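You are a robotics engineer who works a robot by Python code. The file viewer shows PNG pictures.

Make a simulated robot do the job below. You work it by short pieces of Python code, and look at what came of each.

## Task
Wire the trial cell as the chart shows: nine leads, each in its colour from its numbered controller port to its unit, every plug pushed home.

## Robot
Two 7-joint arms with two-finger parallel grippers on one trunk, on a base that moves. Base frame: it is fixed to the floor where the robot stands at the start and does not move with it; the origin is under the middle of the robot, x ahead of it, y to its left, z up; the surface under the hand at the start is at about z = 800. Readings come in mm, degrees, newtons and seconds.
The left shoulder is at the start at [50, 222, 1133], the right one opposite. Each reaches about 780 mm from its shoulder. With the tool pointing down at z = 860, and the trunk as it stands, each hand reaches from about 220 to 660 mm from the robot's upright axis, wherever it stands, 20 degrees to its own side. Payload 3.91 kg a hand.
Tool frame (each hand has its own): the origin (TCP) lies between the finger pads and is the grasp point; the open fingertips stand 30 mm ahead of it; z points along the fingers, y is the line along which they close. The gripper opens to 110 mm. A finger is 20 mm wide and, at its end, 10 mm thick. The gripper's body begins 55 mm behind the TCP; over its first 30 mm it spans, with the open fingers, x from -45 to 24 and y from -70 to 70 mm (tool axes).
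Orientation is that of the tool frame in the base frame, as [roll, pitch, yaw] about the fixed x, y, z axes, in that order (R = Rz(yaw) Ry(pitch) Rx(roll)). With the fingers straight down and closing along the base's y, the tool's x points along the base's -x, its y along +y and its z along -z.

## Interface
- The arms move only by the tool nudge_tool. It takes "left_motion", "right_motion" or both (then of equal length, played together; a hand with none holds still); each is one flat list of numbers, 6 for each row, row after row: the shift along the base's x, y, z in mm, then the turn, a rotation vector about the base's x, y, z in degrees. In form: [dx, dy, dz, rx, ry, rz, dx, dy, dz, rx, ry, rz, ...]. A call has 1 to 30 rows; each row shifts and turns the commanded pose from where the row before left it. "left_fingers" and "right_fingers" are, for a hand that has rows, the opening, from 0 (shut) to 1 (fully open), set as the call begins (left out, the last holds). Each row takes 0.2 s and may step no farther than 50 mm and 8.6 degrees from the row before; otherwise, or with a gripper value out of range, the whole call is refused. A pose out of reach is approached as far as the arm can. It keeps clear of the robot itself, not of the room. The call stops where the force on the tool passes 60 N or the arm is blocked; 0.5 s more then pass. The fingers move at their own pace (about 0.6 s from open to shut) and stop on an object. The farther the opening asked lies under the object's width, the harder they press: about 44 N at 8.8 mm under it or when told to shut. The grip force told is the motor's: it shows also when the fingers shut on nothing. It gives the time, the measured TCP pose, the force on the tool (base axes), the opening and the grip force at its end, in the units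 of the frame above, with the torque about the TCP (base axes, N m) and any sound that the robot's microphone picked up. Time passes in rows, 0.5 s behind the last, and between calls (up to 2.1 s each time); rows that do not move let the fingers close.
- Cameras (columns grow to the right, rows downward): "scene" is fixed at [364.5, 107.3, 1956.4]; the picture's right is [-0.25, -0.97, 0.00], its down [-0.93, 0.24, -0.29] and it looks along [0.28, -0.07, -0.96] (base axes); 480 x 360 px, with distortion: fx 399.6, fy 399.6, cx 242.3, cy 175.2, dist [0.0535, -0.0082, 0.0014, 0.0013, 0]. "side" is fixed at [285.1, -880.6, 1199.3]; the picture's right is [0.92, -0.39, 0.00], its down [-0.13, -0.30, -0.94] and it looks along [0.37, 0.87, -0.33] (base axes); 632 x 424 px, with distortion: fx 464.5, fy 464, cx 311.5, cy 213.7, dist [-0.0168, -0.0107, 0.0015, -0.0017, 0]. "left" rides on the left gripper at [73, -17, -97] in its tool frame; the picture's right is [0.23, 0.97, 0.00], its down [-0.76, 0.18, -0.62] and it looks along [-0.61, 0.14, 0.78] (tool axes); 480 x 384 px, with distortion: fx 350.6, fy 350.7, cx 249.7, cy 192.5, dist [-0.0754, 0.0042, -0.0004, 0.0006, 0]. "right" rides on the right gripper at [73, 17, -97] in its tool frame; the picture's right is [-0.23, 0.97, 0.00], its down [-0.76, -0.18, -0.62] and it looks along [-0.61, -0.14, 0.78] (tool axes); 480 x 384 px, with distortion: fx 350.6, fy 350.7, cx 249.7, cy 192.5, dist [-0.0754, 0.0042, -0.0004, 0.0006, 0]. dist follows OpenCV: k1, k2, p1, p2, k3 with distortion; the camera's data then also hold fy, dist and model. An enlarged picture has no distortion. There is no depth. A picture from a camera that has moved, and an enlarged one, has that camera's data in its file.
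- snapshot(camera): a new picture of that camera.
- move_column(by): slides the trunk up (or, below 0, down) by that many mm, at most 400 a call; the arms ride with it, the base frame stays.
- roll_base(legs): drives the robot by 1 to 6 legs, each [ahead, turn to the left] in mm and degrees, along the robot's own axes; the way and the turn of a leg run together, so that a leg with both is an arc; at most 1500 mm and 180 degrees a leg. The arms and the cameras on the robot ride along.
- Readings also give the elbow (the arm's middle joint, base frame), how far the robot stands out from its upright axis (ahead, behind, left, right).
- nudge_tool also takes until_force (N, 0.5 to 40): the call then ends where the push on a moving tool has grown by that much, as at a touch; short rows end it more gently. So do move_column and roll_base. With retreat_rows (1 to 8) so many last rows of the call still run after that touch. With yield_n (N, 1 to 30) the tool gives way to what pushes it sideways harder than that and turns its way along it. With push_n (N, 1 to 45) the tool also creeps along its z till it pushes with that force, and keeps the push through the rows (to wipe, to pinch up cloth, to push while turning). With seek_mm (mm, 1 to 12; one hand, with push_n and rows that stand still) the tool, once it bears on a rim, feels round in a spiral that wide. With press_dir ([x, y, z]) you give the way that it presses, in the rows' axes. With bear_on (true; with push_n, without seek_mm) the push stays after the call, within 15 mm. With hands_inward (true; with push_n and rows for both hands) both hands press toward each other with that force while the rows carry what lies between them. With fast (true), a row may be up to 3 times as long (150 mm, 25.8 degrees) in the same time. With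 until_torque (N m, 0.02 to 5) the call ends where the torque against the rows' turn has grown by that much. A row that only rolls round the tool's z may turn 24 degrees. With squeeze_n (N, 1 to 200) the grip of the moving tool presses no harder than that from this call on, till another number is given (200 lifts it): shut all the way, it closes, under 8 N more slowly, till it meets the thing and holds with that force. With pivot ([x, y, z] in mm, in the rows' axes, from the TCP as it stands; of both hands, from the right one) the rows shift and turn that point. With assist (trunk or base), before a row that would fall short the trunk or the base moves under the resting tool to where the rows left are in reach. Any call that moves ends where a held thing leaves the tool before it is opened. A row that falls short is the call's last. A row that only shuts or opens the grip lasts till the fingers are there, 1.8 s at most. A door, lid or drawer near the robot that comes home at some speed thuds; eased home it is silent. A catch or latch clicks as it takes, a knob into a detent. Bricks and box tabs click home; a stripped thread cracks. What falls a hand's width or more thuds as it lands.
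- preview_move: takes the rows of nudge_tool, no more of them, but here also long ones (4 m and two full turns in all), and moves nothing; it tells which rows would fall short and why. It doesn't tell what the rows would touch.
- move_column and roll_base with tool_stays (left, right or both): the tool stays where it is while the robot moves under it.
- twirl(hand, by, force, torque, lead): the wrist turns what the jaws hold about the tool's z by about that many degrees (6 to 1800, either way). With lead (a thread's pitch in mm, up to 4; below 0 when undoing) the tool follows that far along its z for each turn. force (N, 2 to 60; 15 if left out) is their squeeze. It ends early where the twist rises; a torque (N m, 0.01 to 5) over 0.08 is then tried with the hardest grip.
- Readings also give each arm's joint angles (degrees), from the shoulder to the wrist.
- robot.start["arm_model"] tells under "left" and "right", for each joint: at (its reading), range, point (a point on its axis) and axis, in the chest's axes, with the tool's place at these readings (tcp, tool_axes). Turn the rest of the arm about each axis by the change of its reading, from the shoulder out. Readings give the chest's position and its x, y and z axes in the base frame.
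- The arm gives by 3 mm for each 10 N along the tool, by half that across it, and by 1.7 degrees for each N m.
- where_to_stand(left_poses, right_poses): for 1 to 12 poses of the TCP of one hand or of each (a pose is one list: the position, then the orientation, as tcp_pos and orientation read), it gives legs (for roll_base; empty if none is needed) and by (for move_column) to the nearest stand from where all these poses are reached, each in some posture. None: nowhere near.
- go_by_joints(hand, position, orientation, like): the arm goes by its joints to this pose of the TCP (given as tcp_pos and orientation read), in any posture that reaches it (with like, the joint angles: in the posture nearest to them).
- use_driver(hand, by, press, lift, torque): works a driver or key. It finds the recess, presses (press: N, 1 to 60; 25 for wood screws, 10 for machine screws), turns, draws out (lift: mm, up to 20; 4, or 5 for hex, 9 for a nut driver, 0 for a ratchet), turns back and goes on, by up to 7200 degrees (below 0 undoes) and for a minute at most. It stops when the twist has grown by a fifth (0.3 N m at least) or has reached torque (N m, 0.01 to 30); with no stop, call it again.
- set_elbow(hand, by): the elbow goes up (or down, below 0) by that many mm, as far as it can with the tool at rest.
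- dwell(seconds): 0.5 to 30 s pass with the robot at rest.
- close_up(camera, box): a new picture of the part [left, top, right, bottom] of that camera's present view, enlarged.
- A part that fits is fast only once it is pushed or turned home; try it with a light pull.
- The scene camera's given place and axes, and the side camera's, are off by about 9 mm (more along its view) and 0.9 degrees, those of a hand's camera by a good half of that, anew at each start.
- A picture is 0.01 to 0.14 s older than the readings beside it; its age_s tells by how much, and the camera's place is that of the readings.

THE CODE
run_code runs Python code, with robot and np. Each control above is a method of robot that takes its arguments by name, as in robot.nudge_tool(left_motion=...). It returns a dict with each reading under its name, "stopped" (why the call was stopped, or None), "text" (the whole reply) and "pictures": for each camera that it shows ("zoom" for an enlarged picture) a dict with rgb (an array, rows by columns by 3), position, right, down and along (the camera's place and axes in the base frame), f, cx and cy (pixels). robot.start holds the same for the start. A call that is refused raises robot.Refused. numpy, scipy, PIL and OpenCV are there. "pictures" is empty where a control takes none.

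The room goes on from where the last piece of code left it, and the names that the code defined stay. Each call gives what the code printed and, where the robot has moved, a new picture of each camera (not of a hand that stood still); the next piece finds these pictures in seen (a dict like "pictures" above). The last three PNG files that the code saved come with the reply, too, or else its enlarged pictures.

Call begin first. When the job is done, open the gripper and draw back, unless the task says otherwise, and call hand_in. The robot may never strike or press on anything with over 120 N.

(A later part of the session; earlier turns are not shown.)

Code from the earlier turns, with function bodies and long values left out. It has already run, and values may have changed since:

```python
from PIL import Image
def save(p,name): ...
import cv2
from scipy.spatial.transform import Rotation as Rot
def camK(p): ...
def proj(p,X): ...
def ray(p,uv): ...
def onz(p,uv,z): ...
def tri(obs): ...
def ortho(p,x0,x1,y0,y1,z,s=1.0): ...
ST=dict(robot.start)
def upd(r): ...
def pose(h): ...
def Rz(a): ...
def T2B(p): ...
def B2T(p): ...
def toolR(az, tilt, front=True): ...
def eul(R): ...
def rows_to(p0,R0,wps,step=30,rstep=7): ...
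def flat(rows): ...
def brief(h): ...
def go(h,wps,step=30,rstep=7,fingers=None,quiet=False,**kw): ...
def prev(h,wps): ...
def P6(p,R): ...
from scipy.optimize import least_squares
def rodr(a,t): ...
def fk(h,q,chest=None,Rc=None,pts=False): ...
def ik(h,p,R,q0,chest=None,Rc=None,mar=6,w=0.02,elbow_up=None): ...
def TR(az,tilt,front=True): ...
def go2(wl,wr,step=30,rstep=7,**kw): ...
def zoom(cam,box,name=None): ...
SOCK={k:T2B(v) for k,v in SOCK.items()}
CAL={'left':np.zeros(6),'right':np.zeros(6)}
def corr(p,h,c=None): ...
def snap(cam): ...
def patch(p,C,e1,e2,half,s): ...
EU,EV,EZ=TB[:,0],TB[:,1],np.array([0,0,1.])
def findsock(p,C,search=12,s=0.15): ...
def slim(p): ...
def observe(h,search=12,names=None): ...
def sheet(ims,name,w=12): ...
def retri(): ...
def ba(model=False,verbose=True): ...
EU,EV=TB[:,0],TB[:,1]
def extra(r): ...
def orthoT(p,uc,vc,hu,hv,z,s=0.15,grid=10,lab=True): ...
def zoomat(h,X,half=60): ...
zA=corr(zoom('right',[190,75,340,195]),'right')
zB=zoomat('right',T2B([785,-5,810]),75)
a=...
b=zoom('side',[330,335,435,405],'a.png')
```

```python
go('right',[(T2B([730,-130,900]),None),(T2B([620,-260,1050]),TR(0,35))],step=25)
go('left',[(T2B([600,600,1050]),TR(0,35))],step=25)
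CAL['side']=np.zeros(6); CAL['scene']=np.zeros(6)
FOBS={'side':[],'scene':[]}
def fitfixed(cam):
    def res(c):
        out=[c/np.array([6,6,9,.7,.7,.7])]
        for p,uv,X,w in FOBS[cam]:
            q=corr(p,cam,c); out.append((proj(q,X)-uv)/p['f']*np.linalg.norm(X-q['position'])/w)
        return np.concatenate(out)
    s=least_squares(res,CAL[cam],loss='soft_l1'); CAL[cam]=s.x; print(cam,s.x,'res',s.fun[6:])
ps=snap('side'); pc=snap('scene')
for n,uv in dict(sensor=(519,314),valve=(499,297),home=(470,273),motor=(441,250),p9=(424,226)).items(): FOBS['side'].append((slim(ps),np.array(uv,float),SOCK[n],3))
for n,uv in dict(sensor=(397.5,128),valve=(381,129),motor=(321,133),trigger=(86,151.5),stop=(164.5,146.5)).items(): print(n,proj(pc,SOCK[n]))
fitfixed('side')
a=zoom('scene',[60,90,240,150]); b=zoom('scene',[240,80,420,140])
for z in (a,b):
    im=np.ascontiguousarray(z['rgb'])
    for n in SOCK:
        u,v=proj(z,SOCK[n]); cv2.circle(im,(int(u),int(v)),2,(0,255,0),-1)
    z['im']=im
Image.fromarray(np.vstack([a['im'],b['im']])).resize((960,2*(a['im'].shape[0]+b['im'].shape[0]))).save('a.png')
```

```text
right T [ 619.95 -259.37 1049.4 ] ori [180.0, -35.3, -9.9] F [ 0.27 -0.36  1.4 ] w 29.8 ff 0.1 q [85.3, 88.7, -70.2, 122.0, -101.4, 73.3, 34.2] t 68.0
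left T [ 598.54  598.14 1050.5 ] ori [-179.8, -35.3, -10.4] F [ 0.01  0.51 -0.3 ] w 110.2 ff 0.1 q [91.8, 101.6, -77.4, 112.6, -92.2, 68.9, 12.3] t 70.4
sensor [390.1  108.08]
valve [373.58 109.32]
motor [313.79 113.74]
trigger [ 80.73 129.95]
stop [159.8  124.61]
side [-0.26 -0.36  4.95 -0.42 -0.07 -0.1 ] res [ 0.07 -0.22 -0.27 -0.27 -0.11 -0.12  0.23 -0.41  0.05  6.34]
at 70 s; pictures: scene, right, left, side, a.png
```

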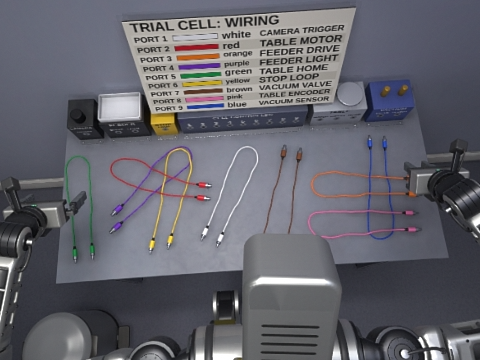

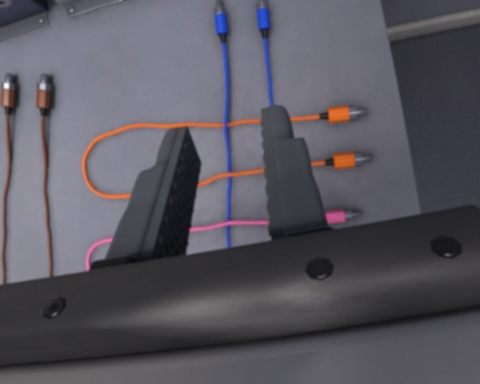

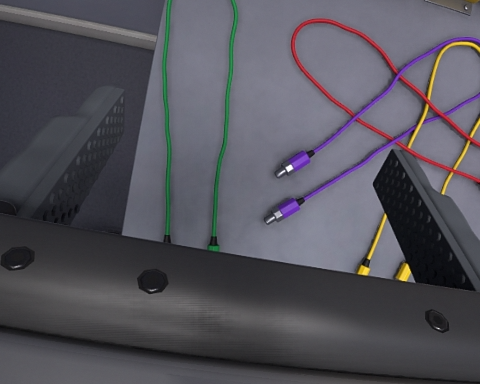

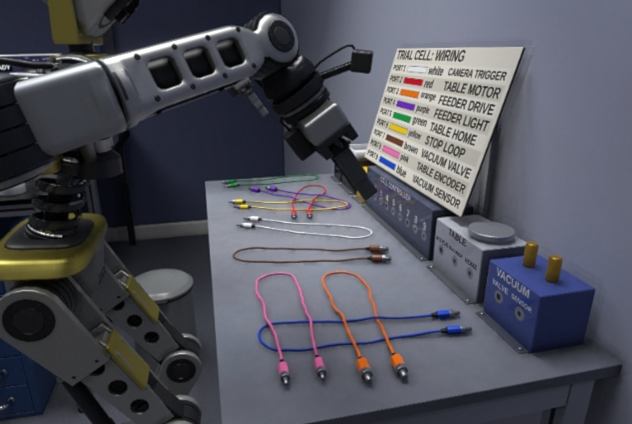

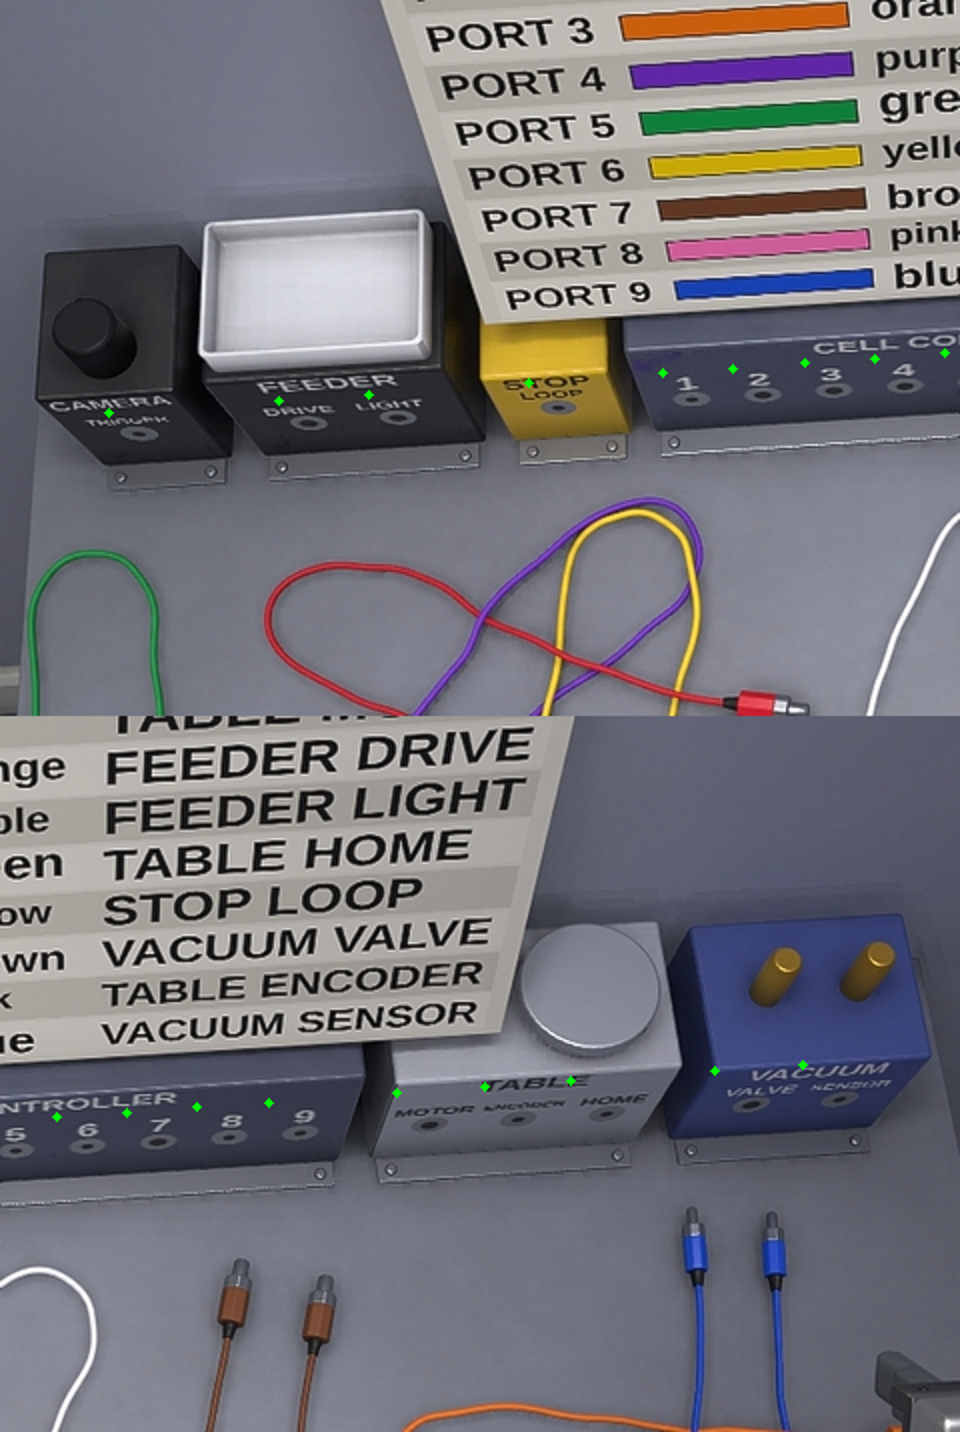

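```python
Ha=a['im'].shape[0]*2
for n,uv in dict(trigger=(139,434),drive=(309,423),light=(398,417),stop=(558,408),p1=(692,399),p4=(905,386)).items(): FOBS['scene'].append((slim(a),np.array(uv)/2-.25,SOCK[n],1))
for n,uv in dict(p6=(88,1146),p9=(300,1133),motor=(430,1125),home=(606,1114),valve=(750,1105),sensor=(840,1099)).items(): FOBS['scene'].append((slim(b),(np.array(uv)-[0,Ha])/2-.25,SOCK[n],1))
fitfixed('scene')
COL={'red':(0,12),'orange':(20,14),'brown':(16,14),'yellow':(50,14),'green':(135,35),'blue':(228,16),'purple':(268,18),'pink':(325,22)}
def cmask(im,col):
    hsv=cv2.cvtColor(im.astype(np.float32)/255,cv2.COLOR_RGB2HSV); H,S_,V=hsv[...,0],hsv[...,1],hsv[...,2]
    if col=='white':
        bg=np.median(V[V>0.05]); return (V>min(bg*1.25,0.9))&(S_<0.16)
    h0,dh=COL[col]; 
    if col=='red': h0=355
    return (np.abs((H-h0+180)%360-180)<dh)&(S_>(0.3 if col=='pink' else 0.38))&(V>0.08)
def blobs(p,col,uc,vc,hu,hv,z=807,s=0.25,dmin=8):
    im=orthoT(p,uc,vc,hu,hv,z,s,lab=False); m=cmask(im,col).astype(np.uint8)
    m=cv2.morphologyEx(m,cv2.MORPH_CLOSE,np.ones((int(1.5/s)|1,)*2,np.uint8))
    k=int(dmin/s)|1; m=cv2.morphologyEx(m,cv2.MORPH_OPEN,cv2.getStructuringElement(cv2.MORPH_ELLIPSE,(k,k)))
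    n,l,st,cen=cv2.connectedComponentsWithStats(m)
    return [np.array([uc+hu-c[1]*s,vc+hv-c[0]*s,z]) for c in cen[1:]]
pl=corr(snap('left'),'left'); pr=corr(snap('right'),'right')
zs1=zoom('scene',[60,160,180,250]); zs2=zoom('scene',[330,125,450,245])
for p,z,col,uc,vc in [(pl,zs1,'purple',600,500),(pr,zs2,'orange',640,-360),(pr,zs2,'blue',780,-280)]:
    A=blobs(p,col,uc,vc,70,70); B=blobs(corr(z,'scene'),col,uc,vc,70,70); print(col,A,B)
    for x in A:
        for y in B:
            if np.linalg.norm(x-y)<15: FOBS['scene'].append((slim(z),proj(corr(z,'scene'),T2B(y)),T2B(x),1))
fitfixed('scene')
def topview(name='top.png',s=1.0):
    ims=[]; acc=None
    for box in ([40,95,200,290],[170,95,330,290],[300,85,460,280]):
        z=corr(zoom('scene',box),'scene'); im=orthoT(z,645,140,235,575,804,s,lab=False)
        m=cv2.erode((im.max(2)>0).astype(np.uint8),np.ones((5,5),np.uint8))>0
        acc=im*m[...,None] if acc is None else np.where(m[...,None],im,acc)
    acc=np.ascontiguousarray(acc.astype(np.uint8))
    for u in range(450,880,50):
        i=int((880-u)/s); cv2.putText(acc,str(u),(2,i+4),0,0.4,(255,255,0))
        for v in range(-400,701,50): cv2.circle(acc,(int((715-v)/s),i),1,(255,255,0),-1)
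    for v in range(-400,701,100): cv2.putText(acc,str(v),(int((715-v)/s)-12,acc.shape[0]-5),0,0.4,(255,255,0))
    Image.fromarray(acc).save(name); return acc
topview();
```

```text
scene [-1.93 -2.07  6.32  0.67 -0.63 -0.54] res [ 0.05 -0.17 -0.07  0.08  0.04  0.34  0.23 -0.31 -0.05  0.12  0.1  -0.04 -0.4   0.11  0.16 -0.04 -0.31 -0.05  0.16 -0.12  0.56 -0.14 -0.54  0.17]
purple [array([629.22, 522.4 , 807.  ]), array([577.96, 524.14, 807.  ])] [array([626.93, 522.77, 807.  ]), array([575.69, 524.2 , 807.  ])]
orange [array([ 661.92, -336.69,  807.  ]), array([ 614.92, -333.36,  807.  ])] [array([ 613.45, -332.37,  807.  ])]
blue [array([ 780.22, -237.55,  807.  ]), array([ 774.44, -281.46,  807.  ])] [array([ 780.25, -238.09,  807.  ]), array([ 774.46, -281.99,  807.  ])]
scene [-3.12 -4.75  6.85  0.55 -0.58 -0.52] res [-0.42  0.15 -0.4   0.36 -0.23  0.6   0.06 -0.06 -0.15  0.34  0.1   0.16 -0.33  0.28  0.29  0.11 -0.15  0.09  0.37 -0.    0.79 -0.03 -0.3   0.27
  0.36 -1.84  0.09 -1.78  0.9  -1.35 -0.39  0.2  -0.38  0.19]
at 70 s; pictures: top.png
```

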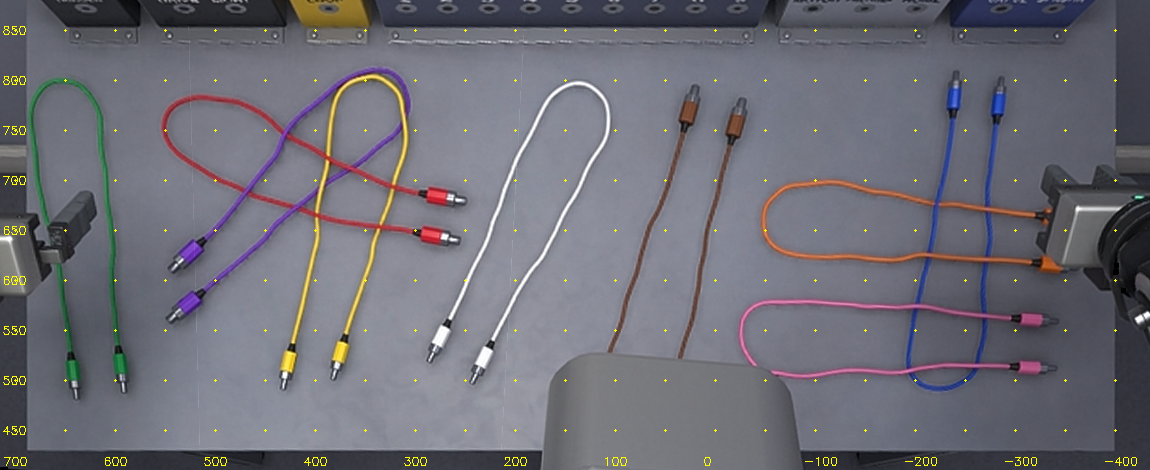

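```python
TILT=35; ZG={'left':830.6,'right':830.6}
def dirT(az): return T2B([np.cos(np.radians(az)),np.sin(np.radians(az)),0])
def azT(d): t=B2T(d); return float(np.degrees(np.arctan2(t[1],t[0])))
def plugfit(p,C,d,col,n=EZ,s=0.12,half=36,iters=3):
    C=np.array(C,float); d=np.array(d,float); info={}
    for it in range(iters):
        l=np.cross(n,d)
        im,a=patch(p,C,-l,-d,half,s); m=cmask(im,col).astype(np.uint8)
        m=cv2.morphologyEx(m,cv2.MORPH_CLOSE,np.ones((11,11),np.uint8))
        k=int(7/s)|1; mo=cv2.morphologyEx(m,cv2.MORPH_OPEN,cv2.getStructuringElement(cv2.MORPH_ELLIPSE,(k,k)))
        nn,lab,st,cen=cv2.connectedComponentsWithStats(mo)
        if nn<2: return None,None,im,{}
        j=1+np.argmin(np.linalg.norm(cen[1:]-len(a)/2,axis=1))
        mm=(cv2.dilate((lab==j).astype(np.uint8),np.ones((15,15),np.uint8))&m)>0
        wid=mm.sum(1); rows=np.where(wid>0.6*wid.max())[0]; r0,r1=rows[0],rows[-1]
        rr=np.arange(int(r0+.18*(r1-r0)),int(r1-.18*(r1-r0)))
        L=np.array([np.where(mm[i])[0][0] for i in rr]); Rr=np.array([np.where(mm[i])[0][-1] for i in rr])
        kk=np.polyfit(rr,(L+Rr)/2,1); rm=(r0+r1)/2; cm=np.polyval(kk,rm)
        info=dict(len=round((r1-r0)*s,1),wid=round(float(np.median(Rr-L))*s,1),kl=round(np.degrees(np.polyfit(rr,L,1)[0]),1),kr=round(np.degrees(np.polyfit(rr,Rr,1)[0]),1))
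        C=C-l*(a[0]+cm*s)-d*(a[0]+rm*s); d=d+l*kk[0]; d/=np.linalg.norm(d)
    im,a=patch(p,C,-np.cross(n,d),-d,half,s); c=len(a)//2
    for t in range(-30,36,5):
        i=int(c-t/s); cv2.line(im,(c-(8 if t%10==0 else 3),i),(c+(8 if t%10==0 else 3),i),(0,255,255),1); cv2.circle(im,(c,i),1,(255,0,255),-1)
        if t%10==0: cv2.putText(im,str(t),(c+150,i+4),0,0.45,(0,255,255))
    return C,d,im[:,c-200:c+200],info
BIG=('red','orange','purple','brown')
def axz(col): return 807.7 if col in BIG else 806.3
def grasp_pose(h,C,d,back=11.5,dz=0):
    p=C-back*d; p[2]=ZG[h]+dz; return p,TR(azT(d),TILT)
def settle(h,p,R,tol=0.5,n=3):
    for i in range(n):
        pp,RR=pose(h); e=np.linalg.norm(pp-p); er=np.degrees(Rot.from_matrix(R@RR.T).magnitude())
        if e<tol and er<0.5: break
        rows=rows_to(pp,RR,[(p,R)],10,3)+[[0]*6]
        r=upd(robot.nudge_tool(**{h+'_motion':flat(rows)}))
        if r['stopped']: print('settle stopped',r['stopped']); break
def look(h,C,d,col,name='a.png',n=EZ,half=75):
    z=zoomat(h,C+6*d,half); C2,d2,im,info=plugfit(z,C,d,col,n)
    if name: Image.fromarray(im).save(name)
    if C2 is None: print('plug not found'); return None,None,im
    print(col,'C',B2T(C2),'az %.1f'%azT(d2),info); return C2,d2,im
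C=T2B([766.5,26,axz('brown')]); d=dirT(-14)
p,R=grasp_pose('right',C,d,dz=35)
go('right',[(p+[0,0,60],R),(p,R)],step=25,fingers=34/110); settle('right',p,R)
C,d,im=look('right',C,d,'brown')
```

```text
right T [756.34  28.03 867.  ] ori [-179.8, -34.6, -23.8] F [-0.46 -0.28 -0.1 ] w 33.7 ff 0.1 q [74.4, 22.2, -89.0, 87.7, -138.9, 79.3, 84.3] t 74.2
brown C [765.64  27.77 807.7 ] az -15.4 {'len': np.float64(20.2), 'wid': 14.8, 'kl': np.float64(0.3), 'kr': np.float64(0.4)}
at 76 s; pictures: scene, right, side, a.png
```

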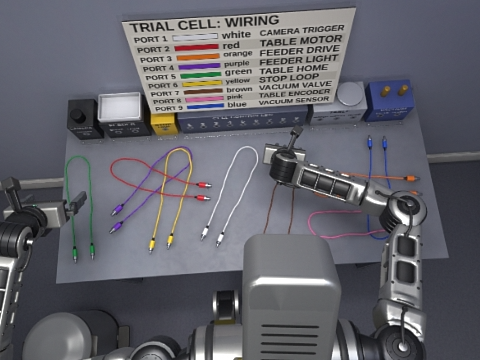

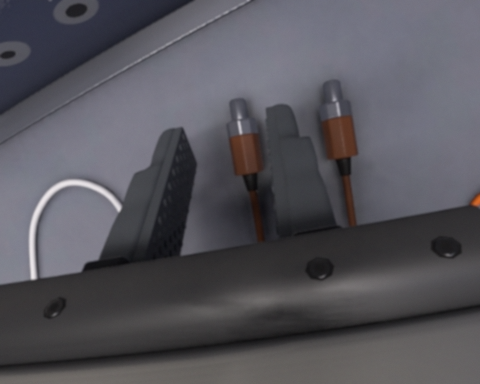

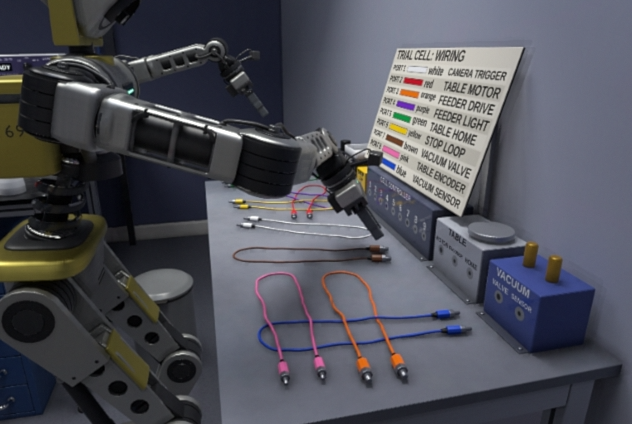

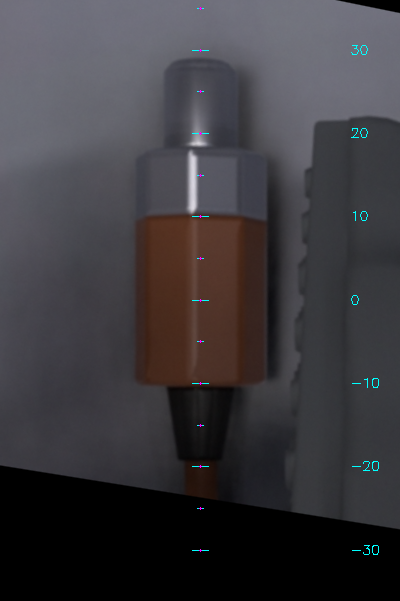

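```python
p,R=grasp_pose('right',C,d)
go('right',[(p+[0,0,12],R)],step=10); settle('right',p+[0,0,12],R)
r=go('right',[(p,R)],step=3,until_force=6)
C1,d1,im1=look('right',C,d,'brown')
pp,RR=pose('right'); print('in tool',RR.T@(C1-pp),RR.T@d1)
r=upd(robot.nudge_tool(right_motion=[0]*6*3,right_fingers=0)); print(extra(r)); brief('right')
C2,d2,im2=look('right',C,d,'brown')
pp,RR=pose('right'); print('in tool',RR.T@(C2-pp),RR.T@d2)
Image.fromarray(np.hstack([im1,im2])).save('a.png')
zoomat('side',C,40); 
save(zoomat('side',C,40),'b.png')
```

```text
right T [754.25  30.1  842.1 ] ori [179.8, -35.0, -25.5] F [-0.04  0.81  0.  ] w 33.7 ff 0.0 q [72.0, 20.6, -90.3, 85.4, -141.7, 78.5, 87.0] t 76.8
right T [754.87  28.89 831.4 ] ori [-179.6, -34.9, -25.8] F [ 0.31 -0.05 -0.2 ] w 33.7 ff 0.1 q [70.7, 20.5, -90.6, 84.5, -142.7, 76.9, 87.5] t 79.8
brown C [766.32  26.15 807.7 ] az -15.9 {'len': np.float64(20.2), 'wid': 14.9, 'kl': np.float64(0.1), 'kr': np.float64(-0.0)}
in tool [-3.91 -0.32 26.17] [0.82 0.01 0.57]

right T [754.85  28.99 831.3 ] ori [-179.6, -34.9, -25.8] F [0.56 0.3  0.  ] w 14.5 ff 44.1 q [70.7, 20.5, -90.6, 84.5, -142.7, 76.9, 87.5] t 80.8
brown C [767.3   29.69 807.7 ] az -21.9 {'len': np.float64(20.2), 'wid': 11.4, 'kl': np.float64(6.8), 'kr': np.float64(-7.3)}
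in tool [-3.84 -3.9  26.13] [0.82 0.11 0.57]
at 81 s; pictures: scene, right, side, a.png, b.png
```

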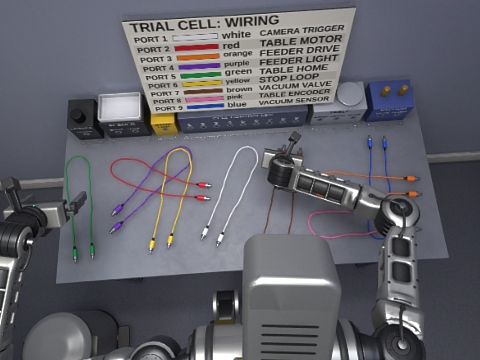

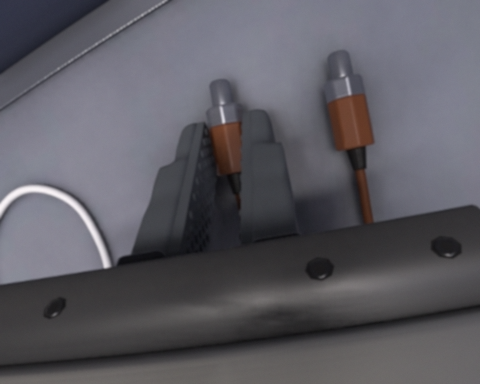

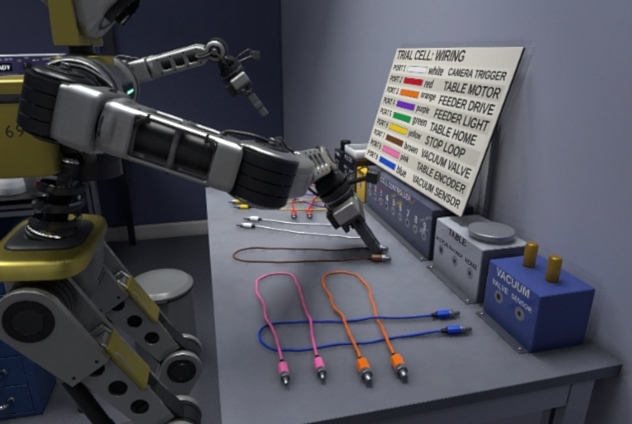

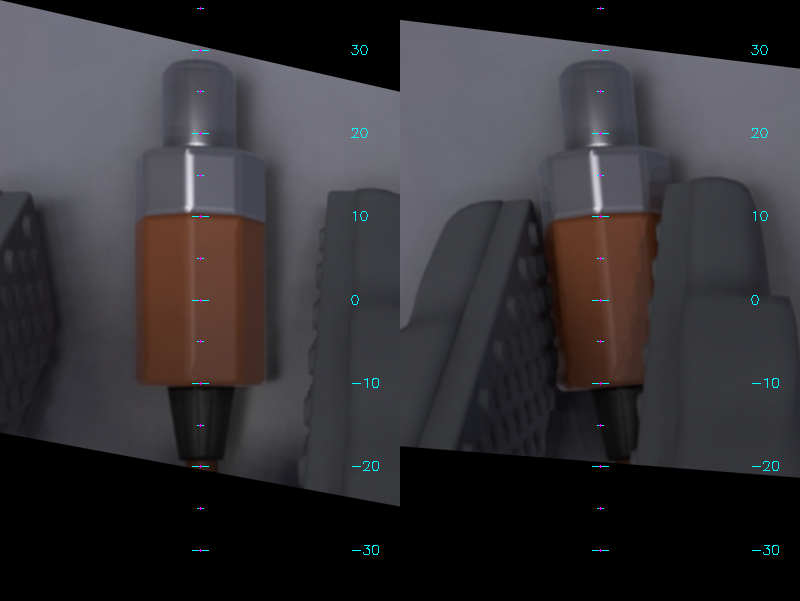

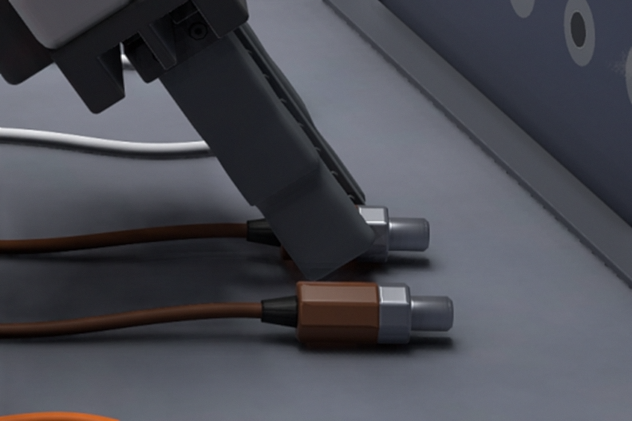

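```python
HOLD={}
t35=np.radians(TILT); DT=np.array([np.cos(t35),0,np.sin(t35)]); NT=np.array([np.sin(t35),0,-np.cos(t35)])
HOLD['right']=dict(tip=np.array([-3.9,0,26.15])+29*DT,col='brown')
def tip(h):
    p,R=pose(h); return p+R@HOLD[h]['tip']
def sockpose(h,n,gap,dv=0,dz=0,az=0,tilt=None):
    R=TR(az,HOLD[h].get('tilt',TILT) if tilt is None else tilt); X=SOCK[n]-gap*EU+dv*EV+dz*EZ
    return X-R@HOLD[h]['tip'],R
def topcheck(h,n,s=0.1):
    X=tip(h); z=zoomat(h,X-3*EU,55)
    St=B2T(SOCK[n]); im=orthoT(z,St[0]-18,St[1],26,20,St[2],s,grid=5,lab=False)
    def px(P): P=B2T(P); return (int((St[1]+20-P[1])/s),int((St[0]+8-P[0])/s))
    cv2.drawMarker(im,px(X),(0,255,255),cv2.MARKER_CROSS,14); cv2.drawMarker(im,px(SOCK[n]),(0,255,0),cv2.MARKER_CROSS,14)
    for k in range(0,45,5): cv2.circle(im,px(SOCK[n]-k*EU),1,(0,255,0),-1)
    return im,z
def sidecheck(h,n,half=22):
    X=tip(h) if h in HOLD else SOCK[n]; z=zoomat('side',SOCK[n]-10*EU,half); im=np.ascontiguousarray(z['rgb']).copy()
    for P,c in((X,(0,255,255)),(SOCK[n],(0,255,0))):
        cv2.drawMarker(im,tuple(int(x) for x in proj(z,P)),c,cv2.MARKER_CROSS,10)
    return im,z
def hcat(ims,name):
    H=max(i.shape[0] for i in ims)
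    Image.fromarray(np.hstack([np.pad(i,((0,H-i.shape[0]),(0,4),(0,0))) for i in ims])).save(name)
pp,RR=pose('right')
p,R=sockpose('right','p7',25)
go('right',[(pp+[0,0,38],None),(p,R)],step=10,rstep=4)
p,R=sockpose('right','p7',6)
go('right',[(p,R)],step=5,until_force=5); settle('right',p,R); brief('right')
print('tip-sock',B2T(tip('right')-SOCK['p7']))
i1,zt=topcheck('right','p7'); i2,zs=sidecheck('right','p7'); hcat([i1,i2],'a.png')
```

```text
right T [787.2   64.51 865.3 ] ori [-179.9, -35.2, -9.8] F [-0.15 -0.33 -0.5 ] w 14.5 ff 44.5 q [74.9, 17.7, -89.4, 78.6, -136.4, 67.9, 69.2] t 83.1
right T [805.79  65.03 867.7 ] ori [-179.9, -35.2, -10.2] F [-0.06 -0.21  0.1 ] w 14.5 ff 43.8 q [75.3, 15.2, -88.7, 72.3, -134.9, 66.0, 66.0] t 84.3
right T [807.63  64.34 866.8 ] ori [179.8, -34.9, -9.9] F [0.06 0.21 0.  ] w 14.5 ff 44.3 q [75.3, 15.2, -88.7, 71.9, -134.4, 66.0, 65.2] t 86.0
tip-sock [-5.13  0.14 -0.11]
at 86 s; pictures: scene, right, side, a.png
```

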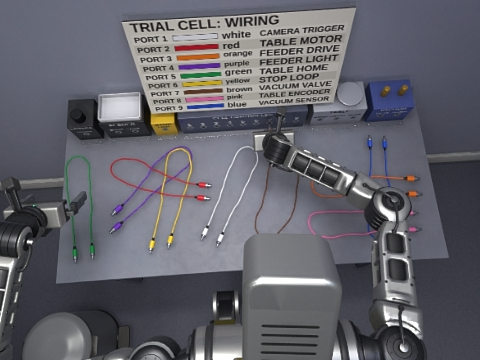

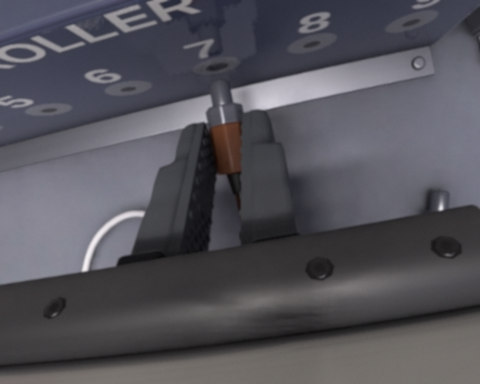

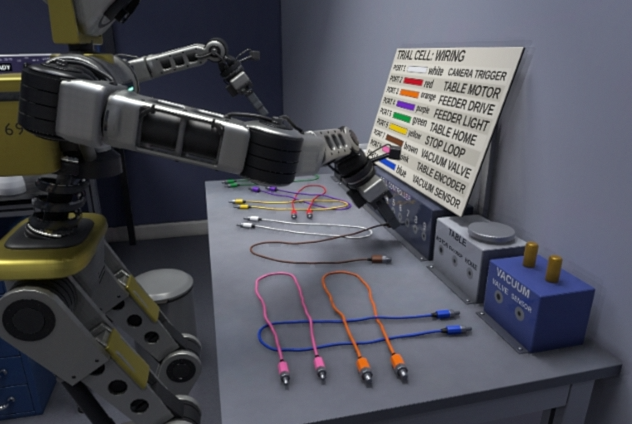

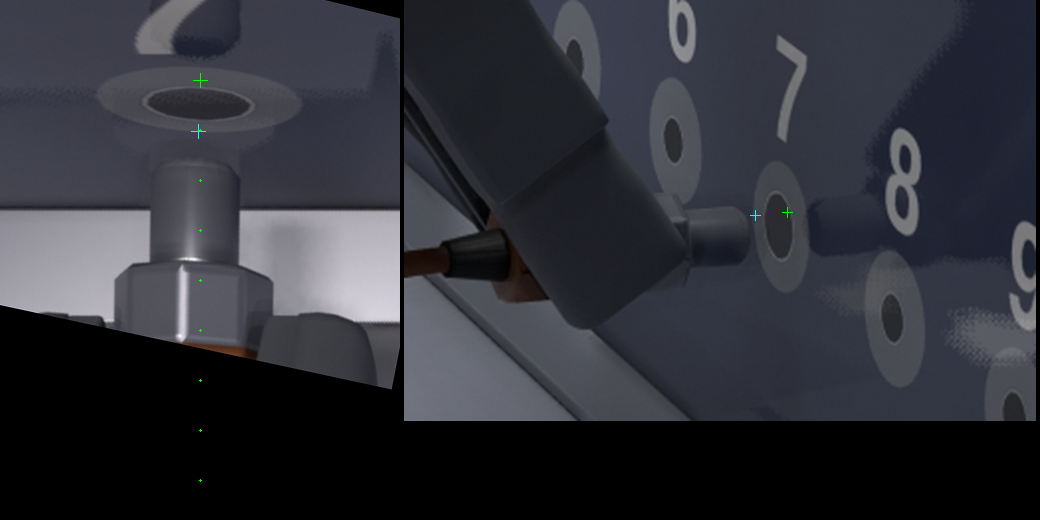

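```python
r=robot.snapshot(camera='right'); print(r.keys()); print(r['text'])
p=r['pictures']['right']; pp,RR=pose('right')
print('cam in tool',RR.T@(p['position']-pp),RR.T@p['along'],RR.T@p['down'])
print(slim(zt)); print(slim(p))
r=upd(robot.dwell(seconds=1)); brief('right'); print(r['text'])
p=snap('right'); pp,RR=pose('right')
print('cam in tool',RR.T@(p['position']-pp),RR.T@p['along'],RR.T@p['down'])
i1,zt=topcheck('right','p7'); i2,zs=sidecheck('right','p7'); hcat([i1,i2],'a.png')
```

```text
dict_keys(['stopped', 'text', 'taken', 'pictures'])
taken
cam in tool [ 72.03  16.7  -98.2 ] [-0.61 -0.14  0.78] [-0.76 -0.18 -0.62]
{'position': array([799.78, -97.72, 989.54]), 'right': array([-0.36, -0.93, -0.12]), 'down': array([-0.93,  0.35,  0.08]), 'along': array([-0.03,  0.14, -0.99]), 'f': 1480.8, 'cx': 372.6, 'cy': 673.9, 'age_s': 0.027}
{'position': array([806.6, -92.8, 988.6]), 'right': array([-0.35, -0.93, -0.12]), 'down': array([-0.94,  0.35,  0.07]), 'along': array([-0.03,  0.14, -0.99]), 'f': 350.6, 'cx': 249.7, 'cy': 192.5, 'fy': 350.7, 'dist': array([-0.08,  0.  , -0.  ,  0.  ,  0.  ]), 'model': 'radial', 'age_s': 0.027}
right T [807.49  64.01 866.6 ] ori [179.8, -34.9, -9.9] F [-0.03 -0.41  0.7 ] w 14.5 ff 44.1 q [75.3, 15.2, -88.7, 71.9, -134.4, 65.9, 65.3] t 87.1
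clock: 87.1
left_tcp_pos: [693.8, 485.7, 1050.5]
left_orientation: [-179.7, -35.0, -10.4]
left_force: [0.5, -0.3, -0.5]
left_mean force: [0.06, -0.36, 0.04]
left_moment: [-0.03, -0.01, -0.01]
left_gripper_width: 110.2
left_finger_force: 0.1
left_joint angles: [92.8, 101.5, -78.4, 112.8, -92.5, 69.2, 12.6]
left_elbow: [318.9, 590.0, 1137.2]
right_tcp_pos: [806.4, -76.5, 866.6]
right_orientation: [179.8, -34.9, -9.9]
right_force: [-0.1, -0.4, 0.7]
right_mean force: [-0.12, 0.01, -0.34]
right_moment: [0.03, 0.0, -0.02]
right_gripper_width: 14.5
right_finger_force: 44.1
right_joint angles: [75.3, 15.2, -88.7, 71.9, -134.4, 65.9, 65.3]
right_elbow: [486.0, -250.5, 1060.1]
trunk travel left (down, up): [-376.0, 106.0]
robot x, y, heading: [214.5, 85.1, -10.7]
stands out: [638.0, 293.0, 571.0, 343.0]
chest position: [214.2, 85.5, 1135.4]
chest axes: [[0.9828, -0.1847, 0.0], [0.1847, 0.9828, 0.0], [0.0, 0.0, 1.0]]
cam in tool [ 72.23  16.56 -98.18] [-0.61 -0.14  0.78] [-0.76 -0.18 -0.62]
at 87 s; pictures: scene, side, a.png
```

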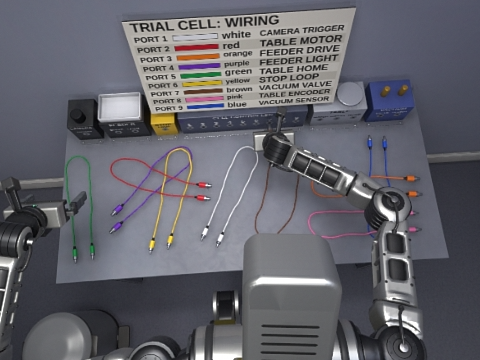

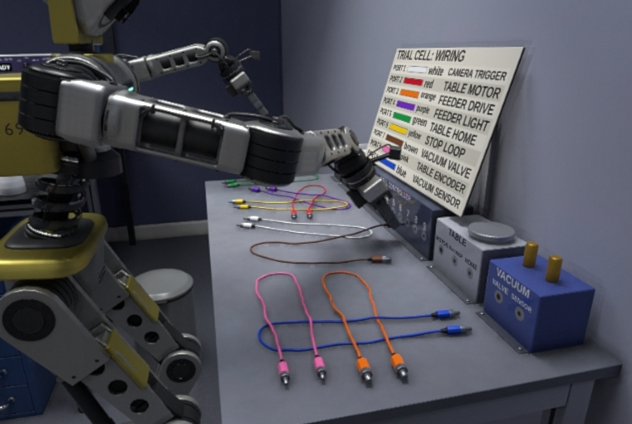

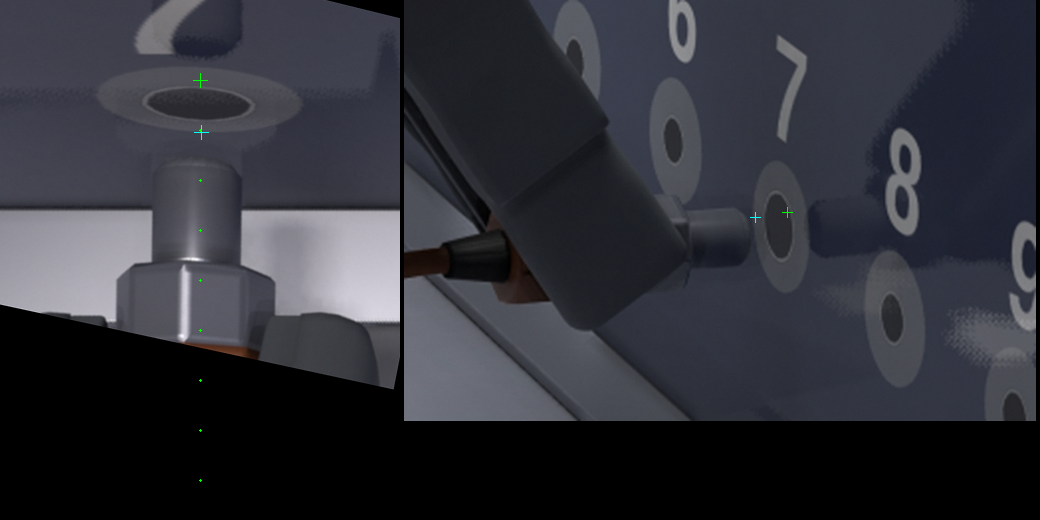

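```python
LOG=[]
def camintool(h,p=None):
    p=snap(h) if p is None else p; pp,RR=pose(h); K,d,R,c=camK(p)
    return RR.T@(c-pp),R@RR
Rn=np.array([[-0.2279,0.9737,0],[-0.7621,-0.1778,-0.6227],[-0.6061,-0.1425,0.7825]]); U,_,Vt=np.linalg.svd(Rn); Rn=U@Vt
for mv in [(-6,0,0),(0,0,5),(0,5,0),(0,-5,0),(0,0,-5),(-5,0,0),(5,0,0),(0,0,0)]:
    r=upd(robot.nudge_tool(right_motion=list(T2B(mv))+[0,0,0]+[0]*12))
    p=snap('right'); c,Rc=camintool('right',p)
    z=zoomat('right',SOCK['p7'],45)
    im=orthoT(z,853.5,64.1,12,12,843.2,0.1,lab=False); g=cv2.GaussianBlur(im.astype(np.float32).mean(2),(0,0),2)
    LOG.append(im)
    print(mv,'tcp',B2T(pose('right')[0]),ST['right_orientation'],'cam',B2T(p['position']),'in tool',c,Rot.from_matrix(Rc@Rn.T).as_rotvec(degrees=True), 'same',np.allclose(r['pictures']['right']['position'],p['position']) if 'right' in r['pictures'] else None)
for im in LOG: cv2.drawMarker(im,(120,120),(0,255,0),cv2.MARKER_CROSS,14)
sheet(LOG,'a.png',4)
```

```text
(-6, 0, 0) tcp [800.97  62.97 867.  ] [-179.5, -35.0, -10.1] cam [805.16  45.43 987.4 ] in tool [ 72.53  16.69 -96.34] [ 0.04 -0.08  0.  ] same None
(0, 0, 5) tcp [801.98  62.43 872.  ] [-179.6, -34.8, -10.1] cam [806.25  46.74 994.3 ] in tool [ 73.34  15.   -98.07] [-0.12 -0.01  0.05] same None
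(0, 5, 0) tcp [801.15  68.28 871.9 ] [-179.6, -34.9, -10.1] cam [806.07  50.66 993.4 ] in tool [ 73.59  16.93 -96.93] [-0.11  0.    0.02] same None
(0, -5, 0) tcp [801.24  62.61 871.4 ] [-179.6, -34.9, -10.1] cam [806.16  46.11 992.9 ] in tool [ 73.59  15.81 -96.92] [ 0.03 -0.01 -0.03] same None
(0, 0, -5) tcp [801.19  62.29 865.6 ] [-179.6, -34.9, -10.1] cam [805.82  45.75 987.8 ] in tool [ 73.75  15.86 -97.66] [ 0.05 -0.05 -0.06] same None
(-5, 0, 0) tcp [795.67  63.05 866.3 ] [-179.6, -34.9, -10.1] cam [800.09  46.57 987.  ] in tool [ 72.71  15.8  -96.55] [ 0.07 -0.14 -0.01] same None
(5, 0, 0) tcp [801.68  62.38 865.8 ] [-179.6, -35.1, -10.1] cam [806.72  45.8  986.8 ] in tool [ 73.73  15.89 -96.19] [ 0.15 -0.04 -0.02] same None
(0, 0, 0) tcp [801.53  62.66 865.9 ] [-179.6, -35.1, -10.1] cam [806.57  46.08 986.9 ] in tool [ 73.73  15.89 -96.19] [ 0.14 -0.01  0.  ] same None
at 93 s; pictures: scene, right, side, a.png
```

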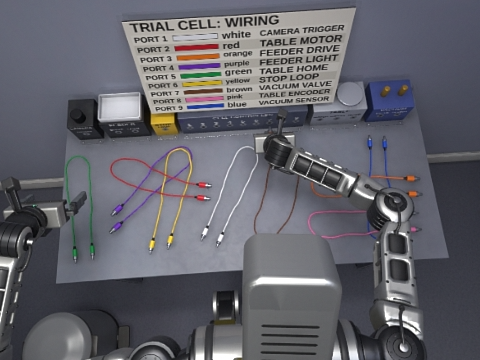

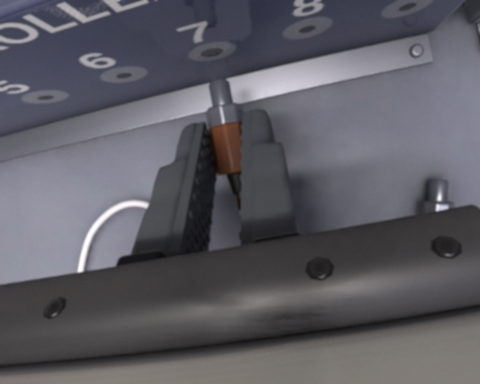

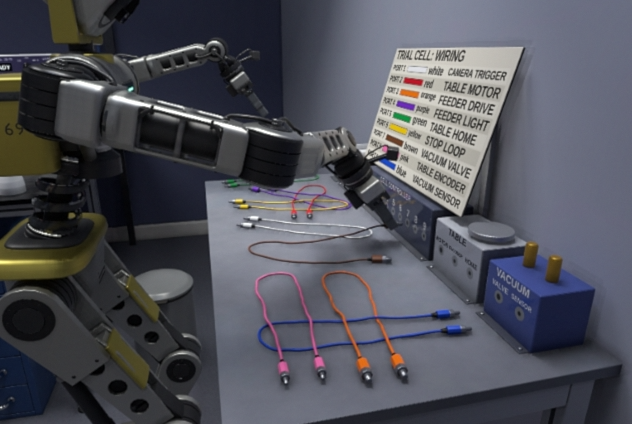

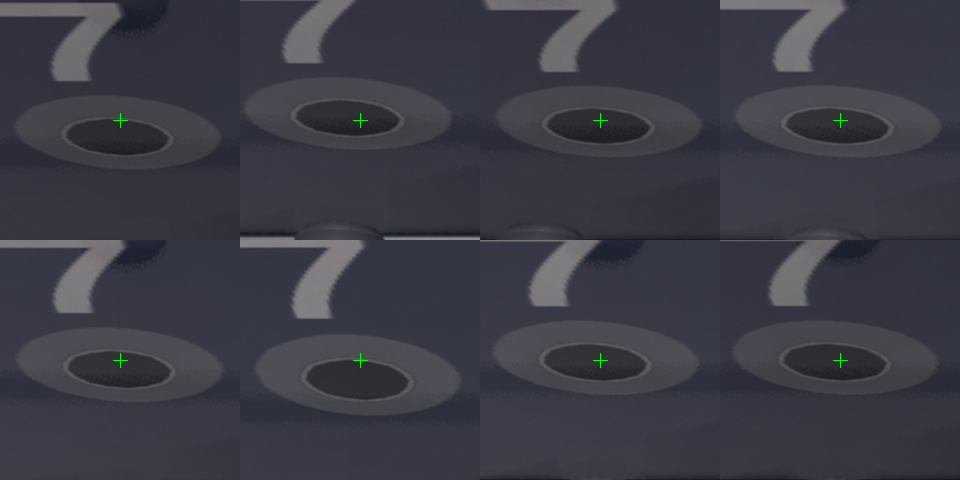

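```python
def orthn(R): U,_,Vt=np.linalg.svd(R); return U@Vt
MOUNT={'right':(np.array([73,16.8,-97.]),Rn),'left':(np.array([73,-16.8,-97.]),orthn(np.array([[0.2279,0.9737,0],[-0.7621,0.1778,-0.6227],[-0.6061,0.1425,0.7825]])))}
def viatool(p,h):
    pp,RR=pose(h); c,Rm=MOUNT[h]; q=dict(p); q['position']=pp+RR@c; q['right'],q['down'],q['along']=Rm@RR.T
    return q
def cam(h,p=None):
    p=snap(h) if p is None else p
    return corr(viatool(p,h) if h in MOUNT else p,h)
BASEPIC={h:slim(snap(h)) for h in ('left','right','side','scene')}
def zoomat(h,X,half=60):
    p=cam(h,BASEPIC[h]); u,v=proj(p,X); H,W=dict(left=(384,480),right=(384,480),side=(424,632),scene=(360,480))[h]; hh=half*H/W
    x0=int(np.clip(u-half,0,W-2*half)); y0=int(np.clip(v-hh,0,H-2*hh))
    return cam(h,zoom(h,[x0,y0,x0+2*half,y0+2*hh]))
print(camintool('left'))
def handview(h,s=0.1):
    pp,RR=pose(h); X=tip(h); d=RR@DT; n=RR@NT; z=zoomat(h,X-12*d,65)
    im,a=patch(z,X-12*d,-np.cross(n,d),-d,22,s); c=len(a)//2
    for t in range(-30,10,5):
        i=int(c-(t+12)/s); cv2.drawMarker(im,(c,i),(0,255,255),cv2.MARKER_CROSS,14 if t==0 else 4)
    return im[:,c-130:c+130]
hcat([handview('right')],'b.png')
p,R=sockpose('right','p7',4)
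go('right',[(p,R)],step=2,until_force=5); settle('right',p,R,n=2); brief('right')
print('tip-sock',B2T(tip('right')-SOCK['p7']))
i1,zt=topcheck('right','p7'); i2,zs=sidecheck('right','p7'); hcat([i1,i2],'a.png')
```

```text
(array([ 72.3 , -17.53, -97.97]), array([[ 0.23,  0.97, -0.  ],
       [-0.76,  0.18, -0.62],
       [-0.61,  0.14,  0.78]]))
right T [807.87  63.57 867.1 ] ori [179.8, -34.9, -9.8] F [-0.35 -0.87  0.6 ] w 14.4 ff 44.4 q [75.1, 15.1, -88.4, 71.6, -134.5, 66.0, 65.0] t 94.1
right T [808.29  64.05 867.6 ] ori [179.8, -34.9, -9.8] F [ 0.14 -0.79 -1.  ] w 14.4 ff 44.6 q [75.2, 15.1, -88.4, 71.8, -134.5, 66.1, 64.9] t 95.2
tip-sock [-4.47 -0.08  0.69]
at 95 s; pictures: scene, right, side, b.png, a.png
```

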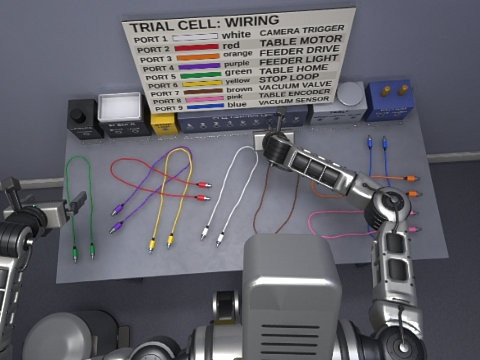

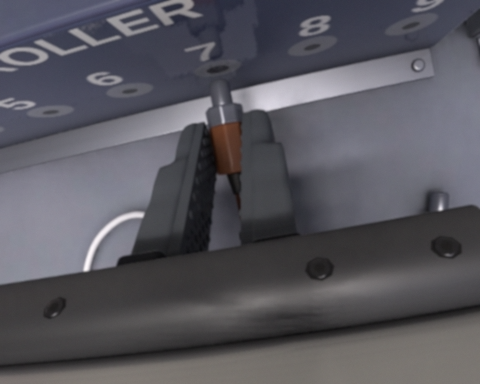

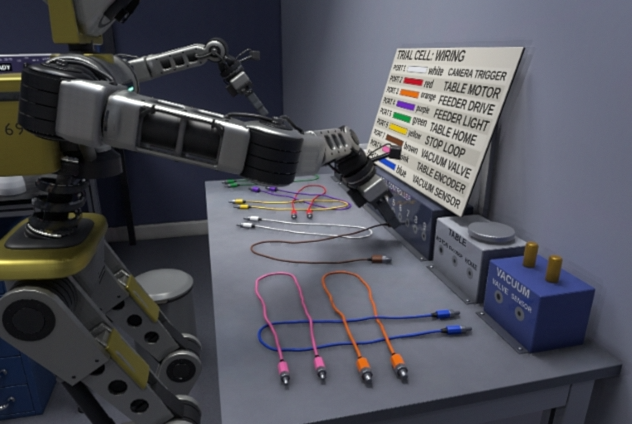

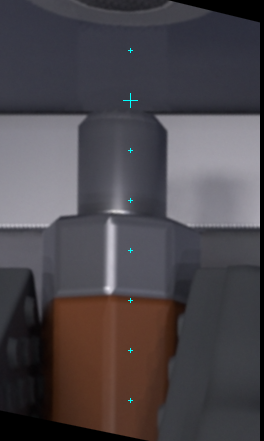

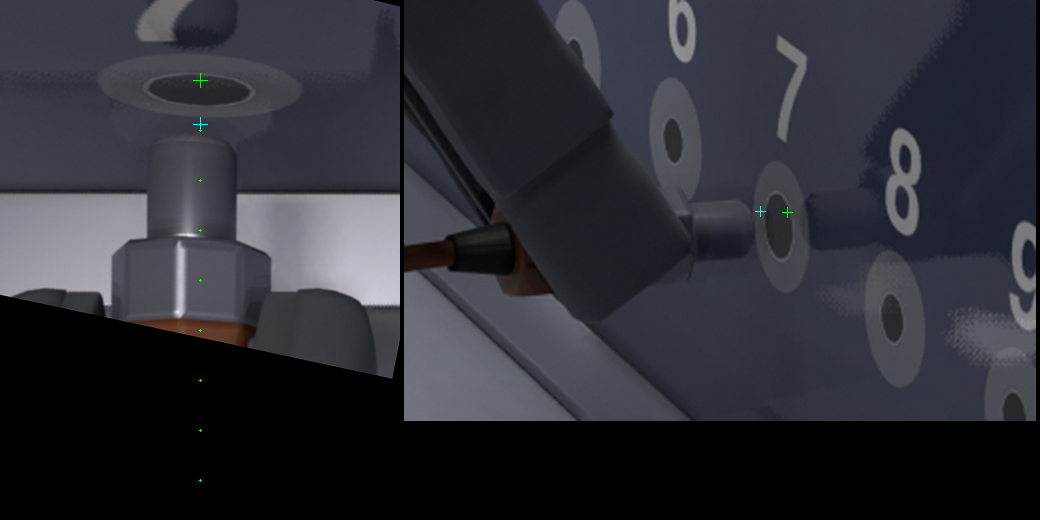

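```python
HOLD['right']['tip']=HOLD['right']['tip']-1.0*DT
def step(h,dT,n=1,zeros=0,**kw):
    rows=[list(T2B(dT)/n)+[0,0,0]]*n+[[0]*6]*zeros
    r=upd(robot.nudge_tool(**{h+'_motion':flat(rows)},**kw)); return r
def rep(h,n,r):
    print('  tip-sock',B2T(tip(h)-SOCK[n]),'F',B2T(ST[h+'_force']),'M',B2T(ST[h+'_moment']),'w',ST[h+'_gripper_width'],'|',extra(r)[:230])
r=step('right',(1,-0.7,0),1,1); rep('right','p7',r)
r=step('right',(16,0,0),16,until_force=8); rep('right','p7',r)
i1,zt=topcheck('right','p7'); i2,zs=sidecheck('right','p7'); hcat([i1,i2],'a.png')
```

```text
tip-sock [-4.97 -0.61  0.79] F [ 0.21 -0.06 -0.1 ] M [-0.02 -0.03 -0.01] w 14.4 | 
  tip-sock [ 7.07 -0.64  1.39] F [-2.05 -0.46  0.3 ] M [ 0.04 -0.   -0.02] w 14.4 | stopped in row 15 (right hand): the force on the tool changed by as much as was asked; the commanded pose now lies on the row's line, as far along as the tool got
at 99 s; pictures: scene, right, side, a.png
```

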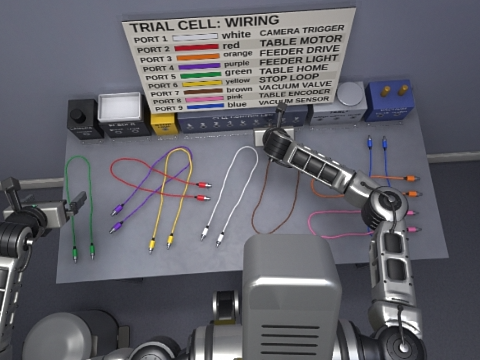

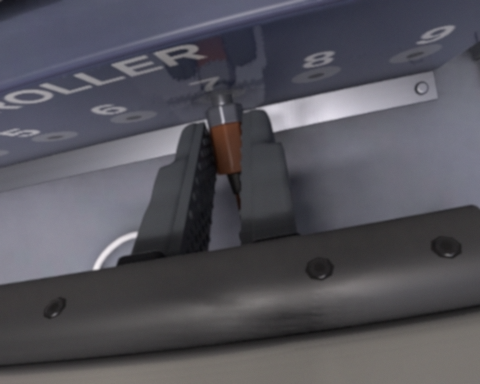

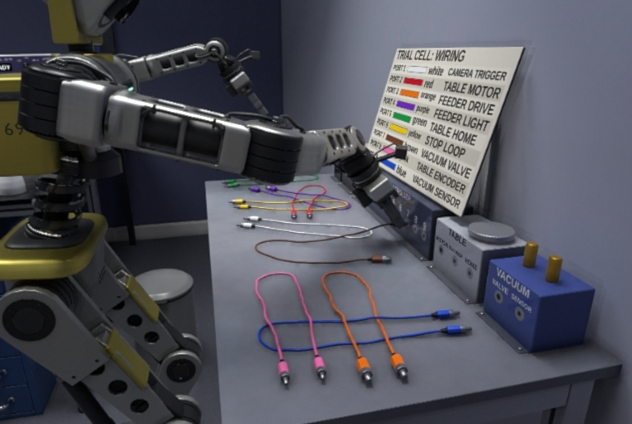

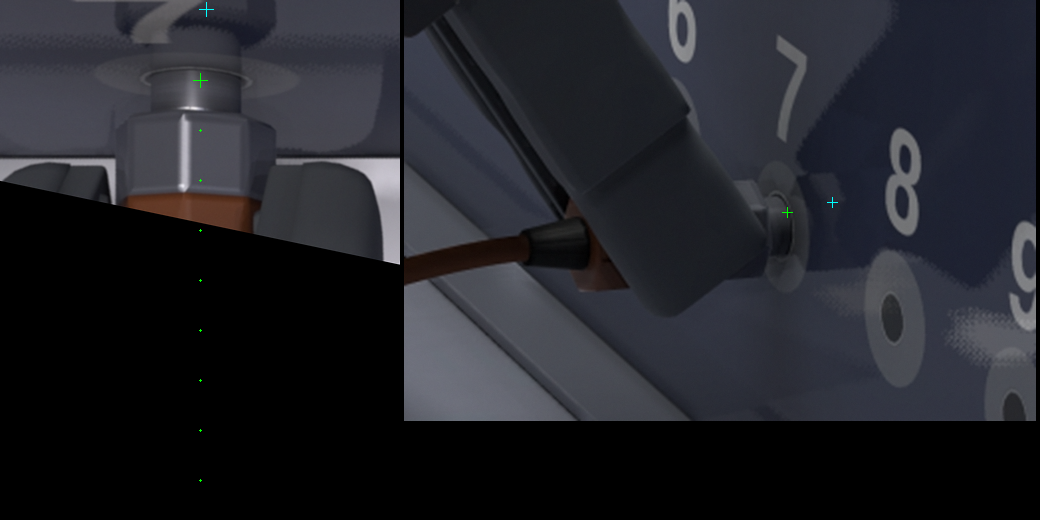

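```python
r=step('right',(12,0,0),15,until_force=22); rep('right','p7',r)
i1,zt=topcheck('right','p7'); i2,zs=sidecheck('right','p7'); hcat([i1,i2,handview('right')],'a.png')
```

```text
tip-sock [ 9.42 -0.9   0.6 ] F [-16.7   -2.02   2.8 ] M [-0.02  0.22 -0.05] w 14.4 | heard: snap
at 102 s; pictures: scene, right, side, a.png
```

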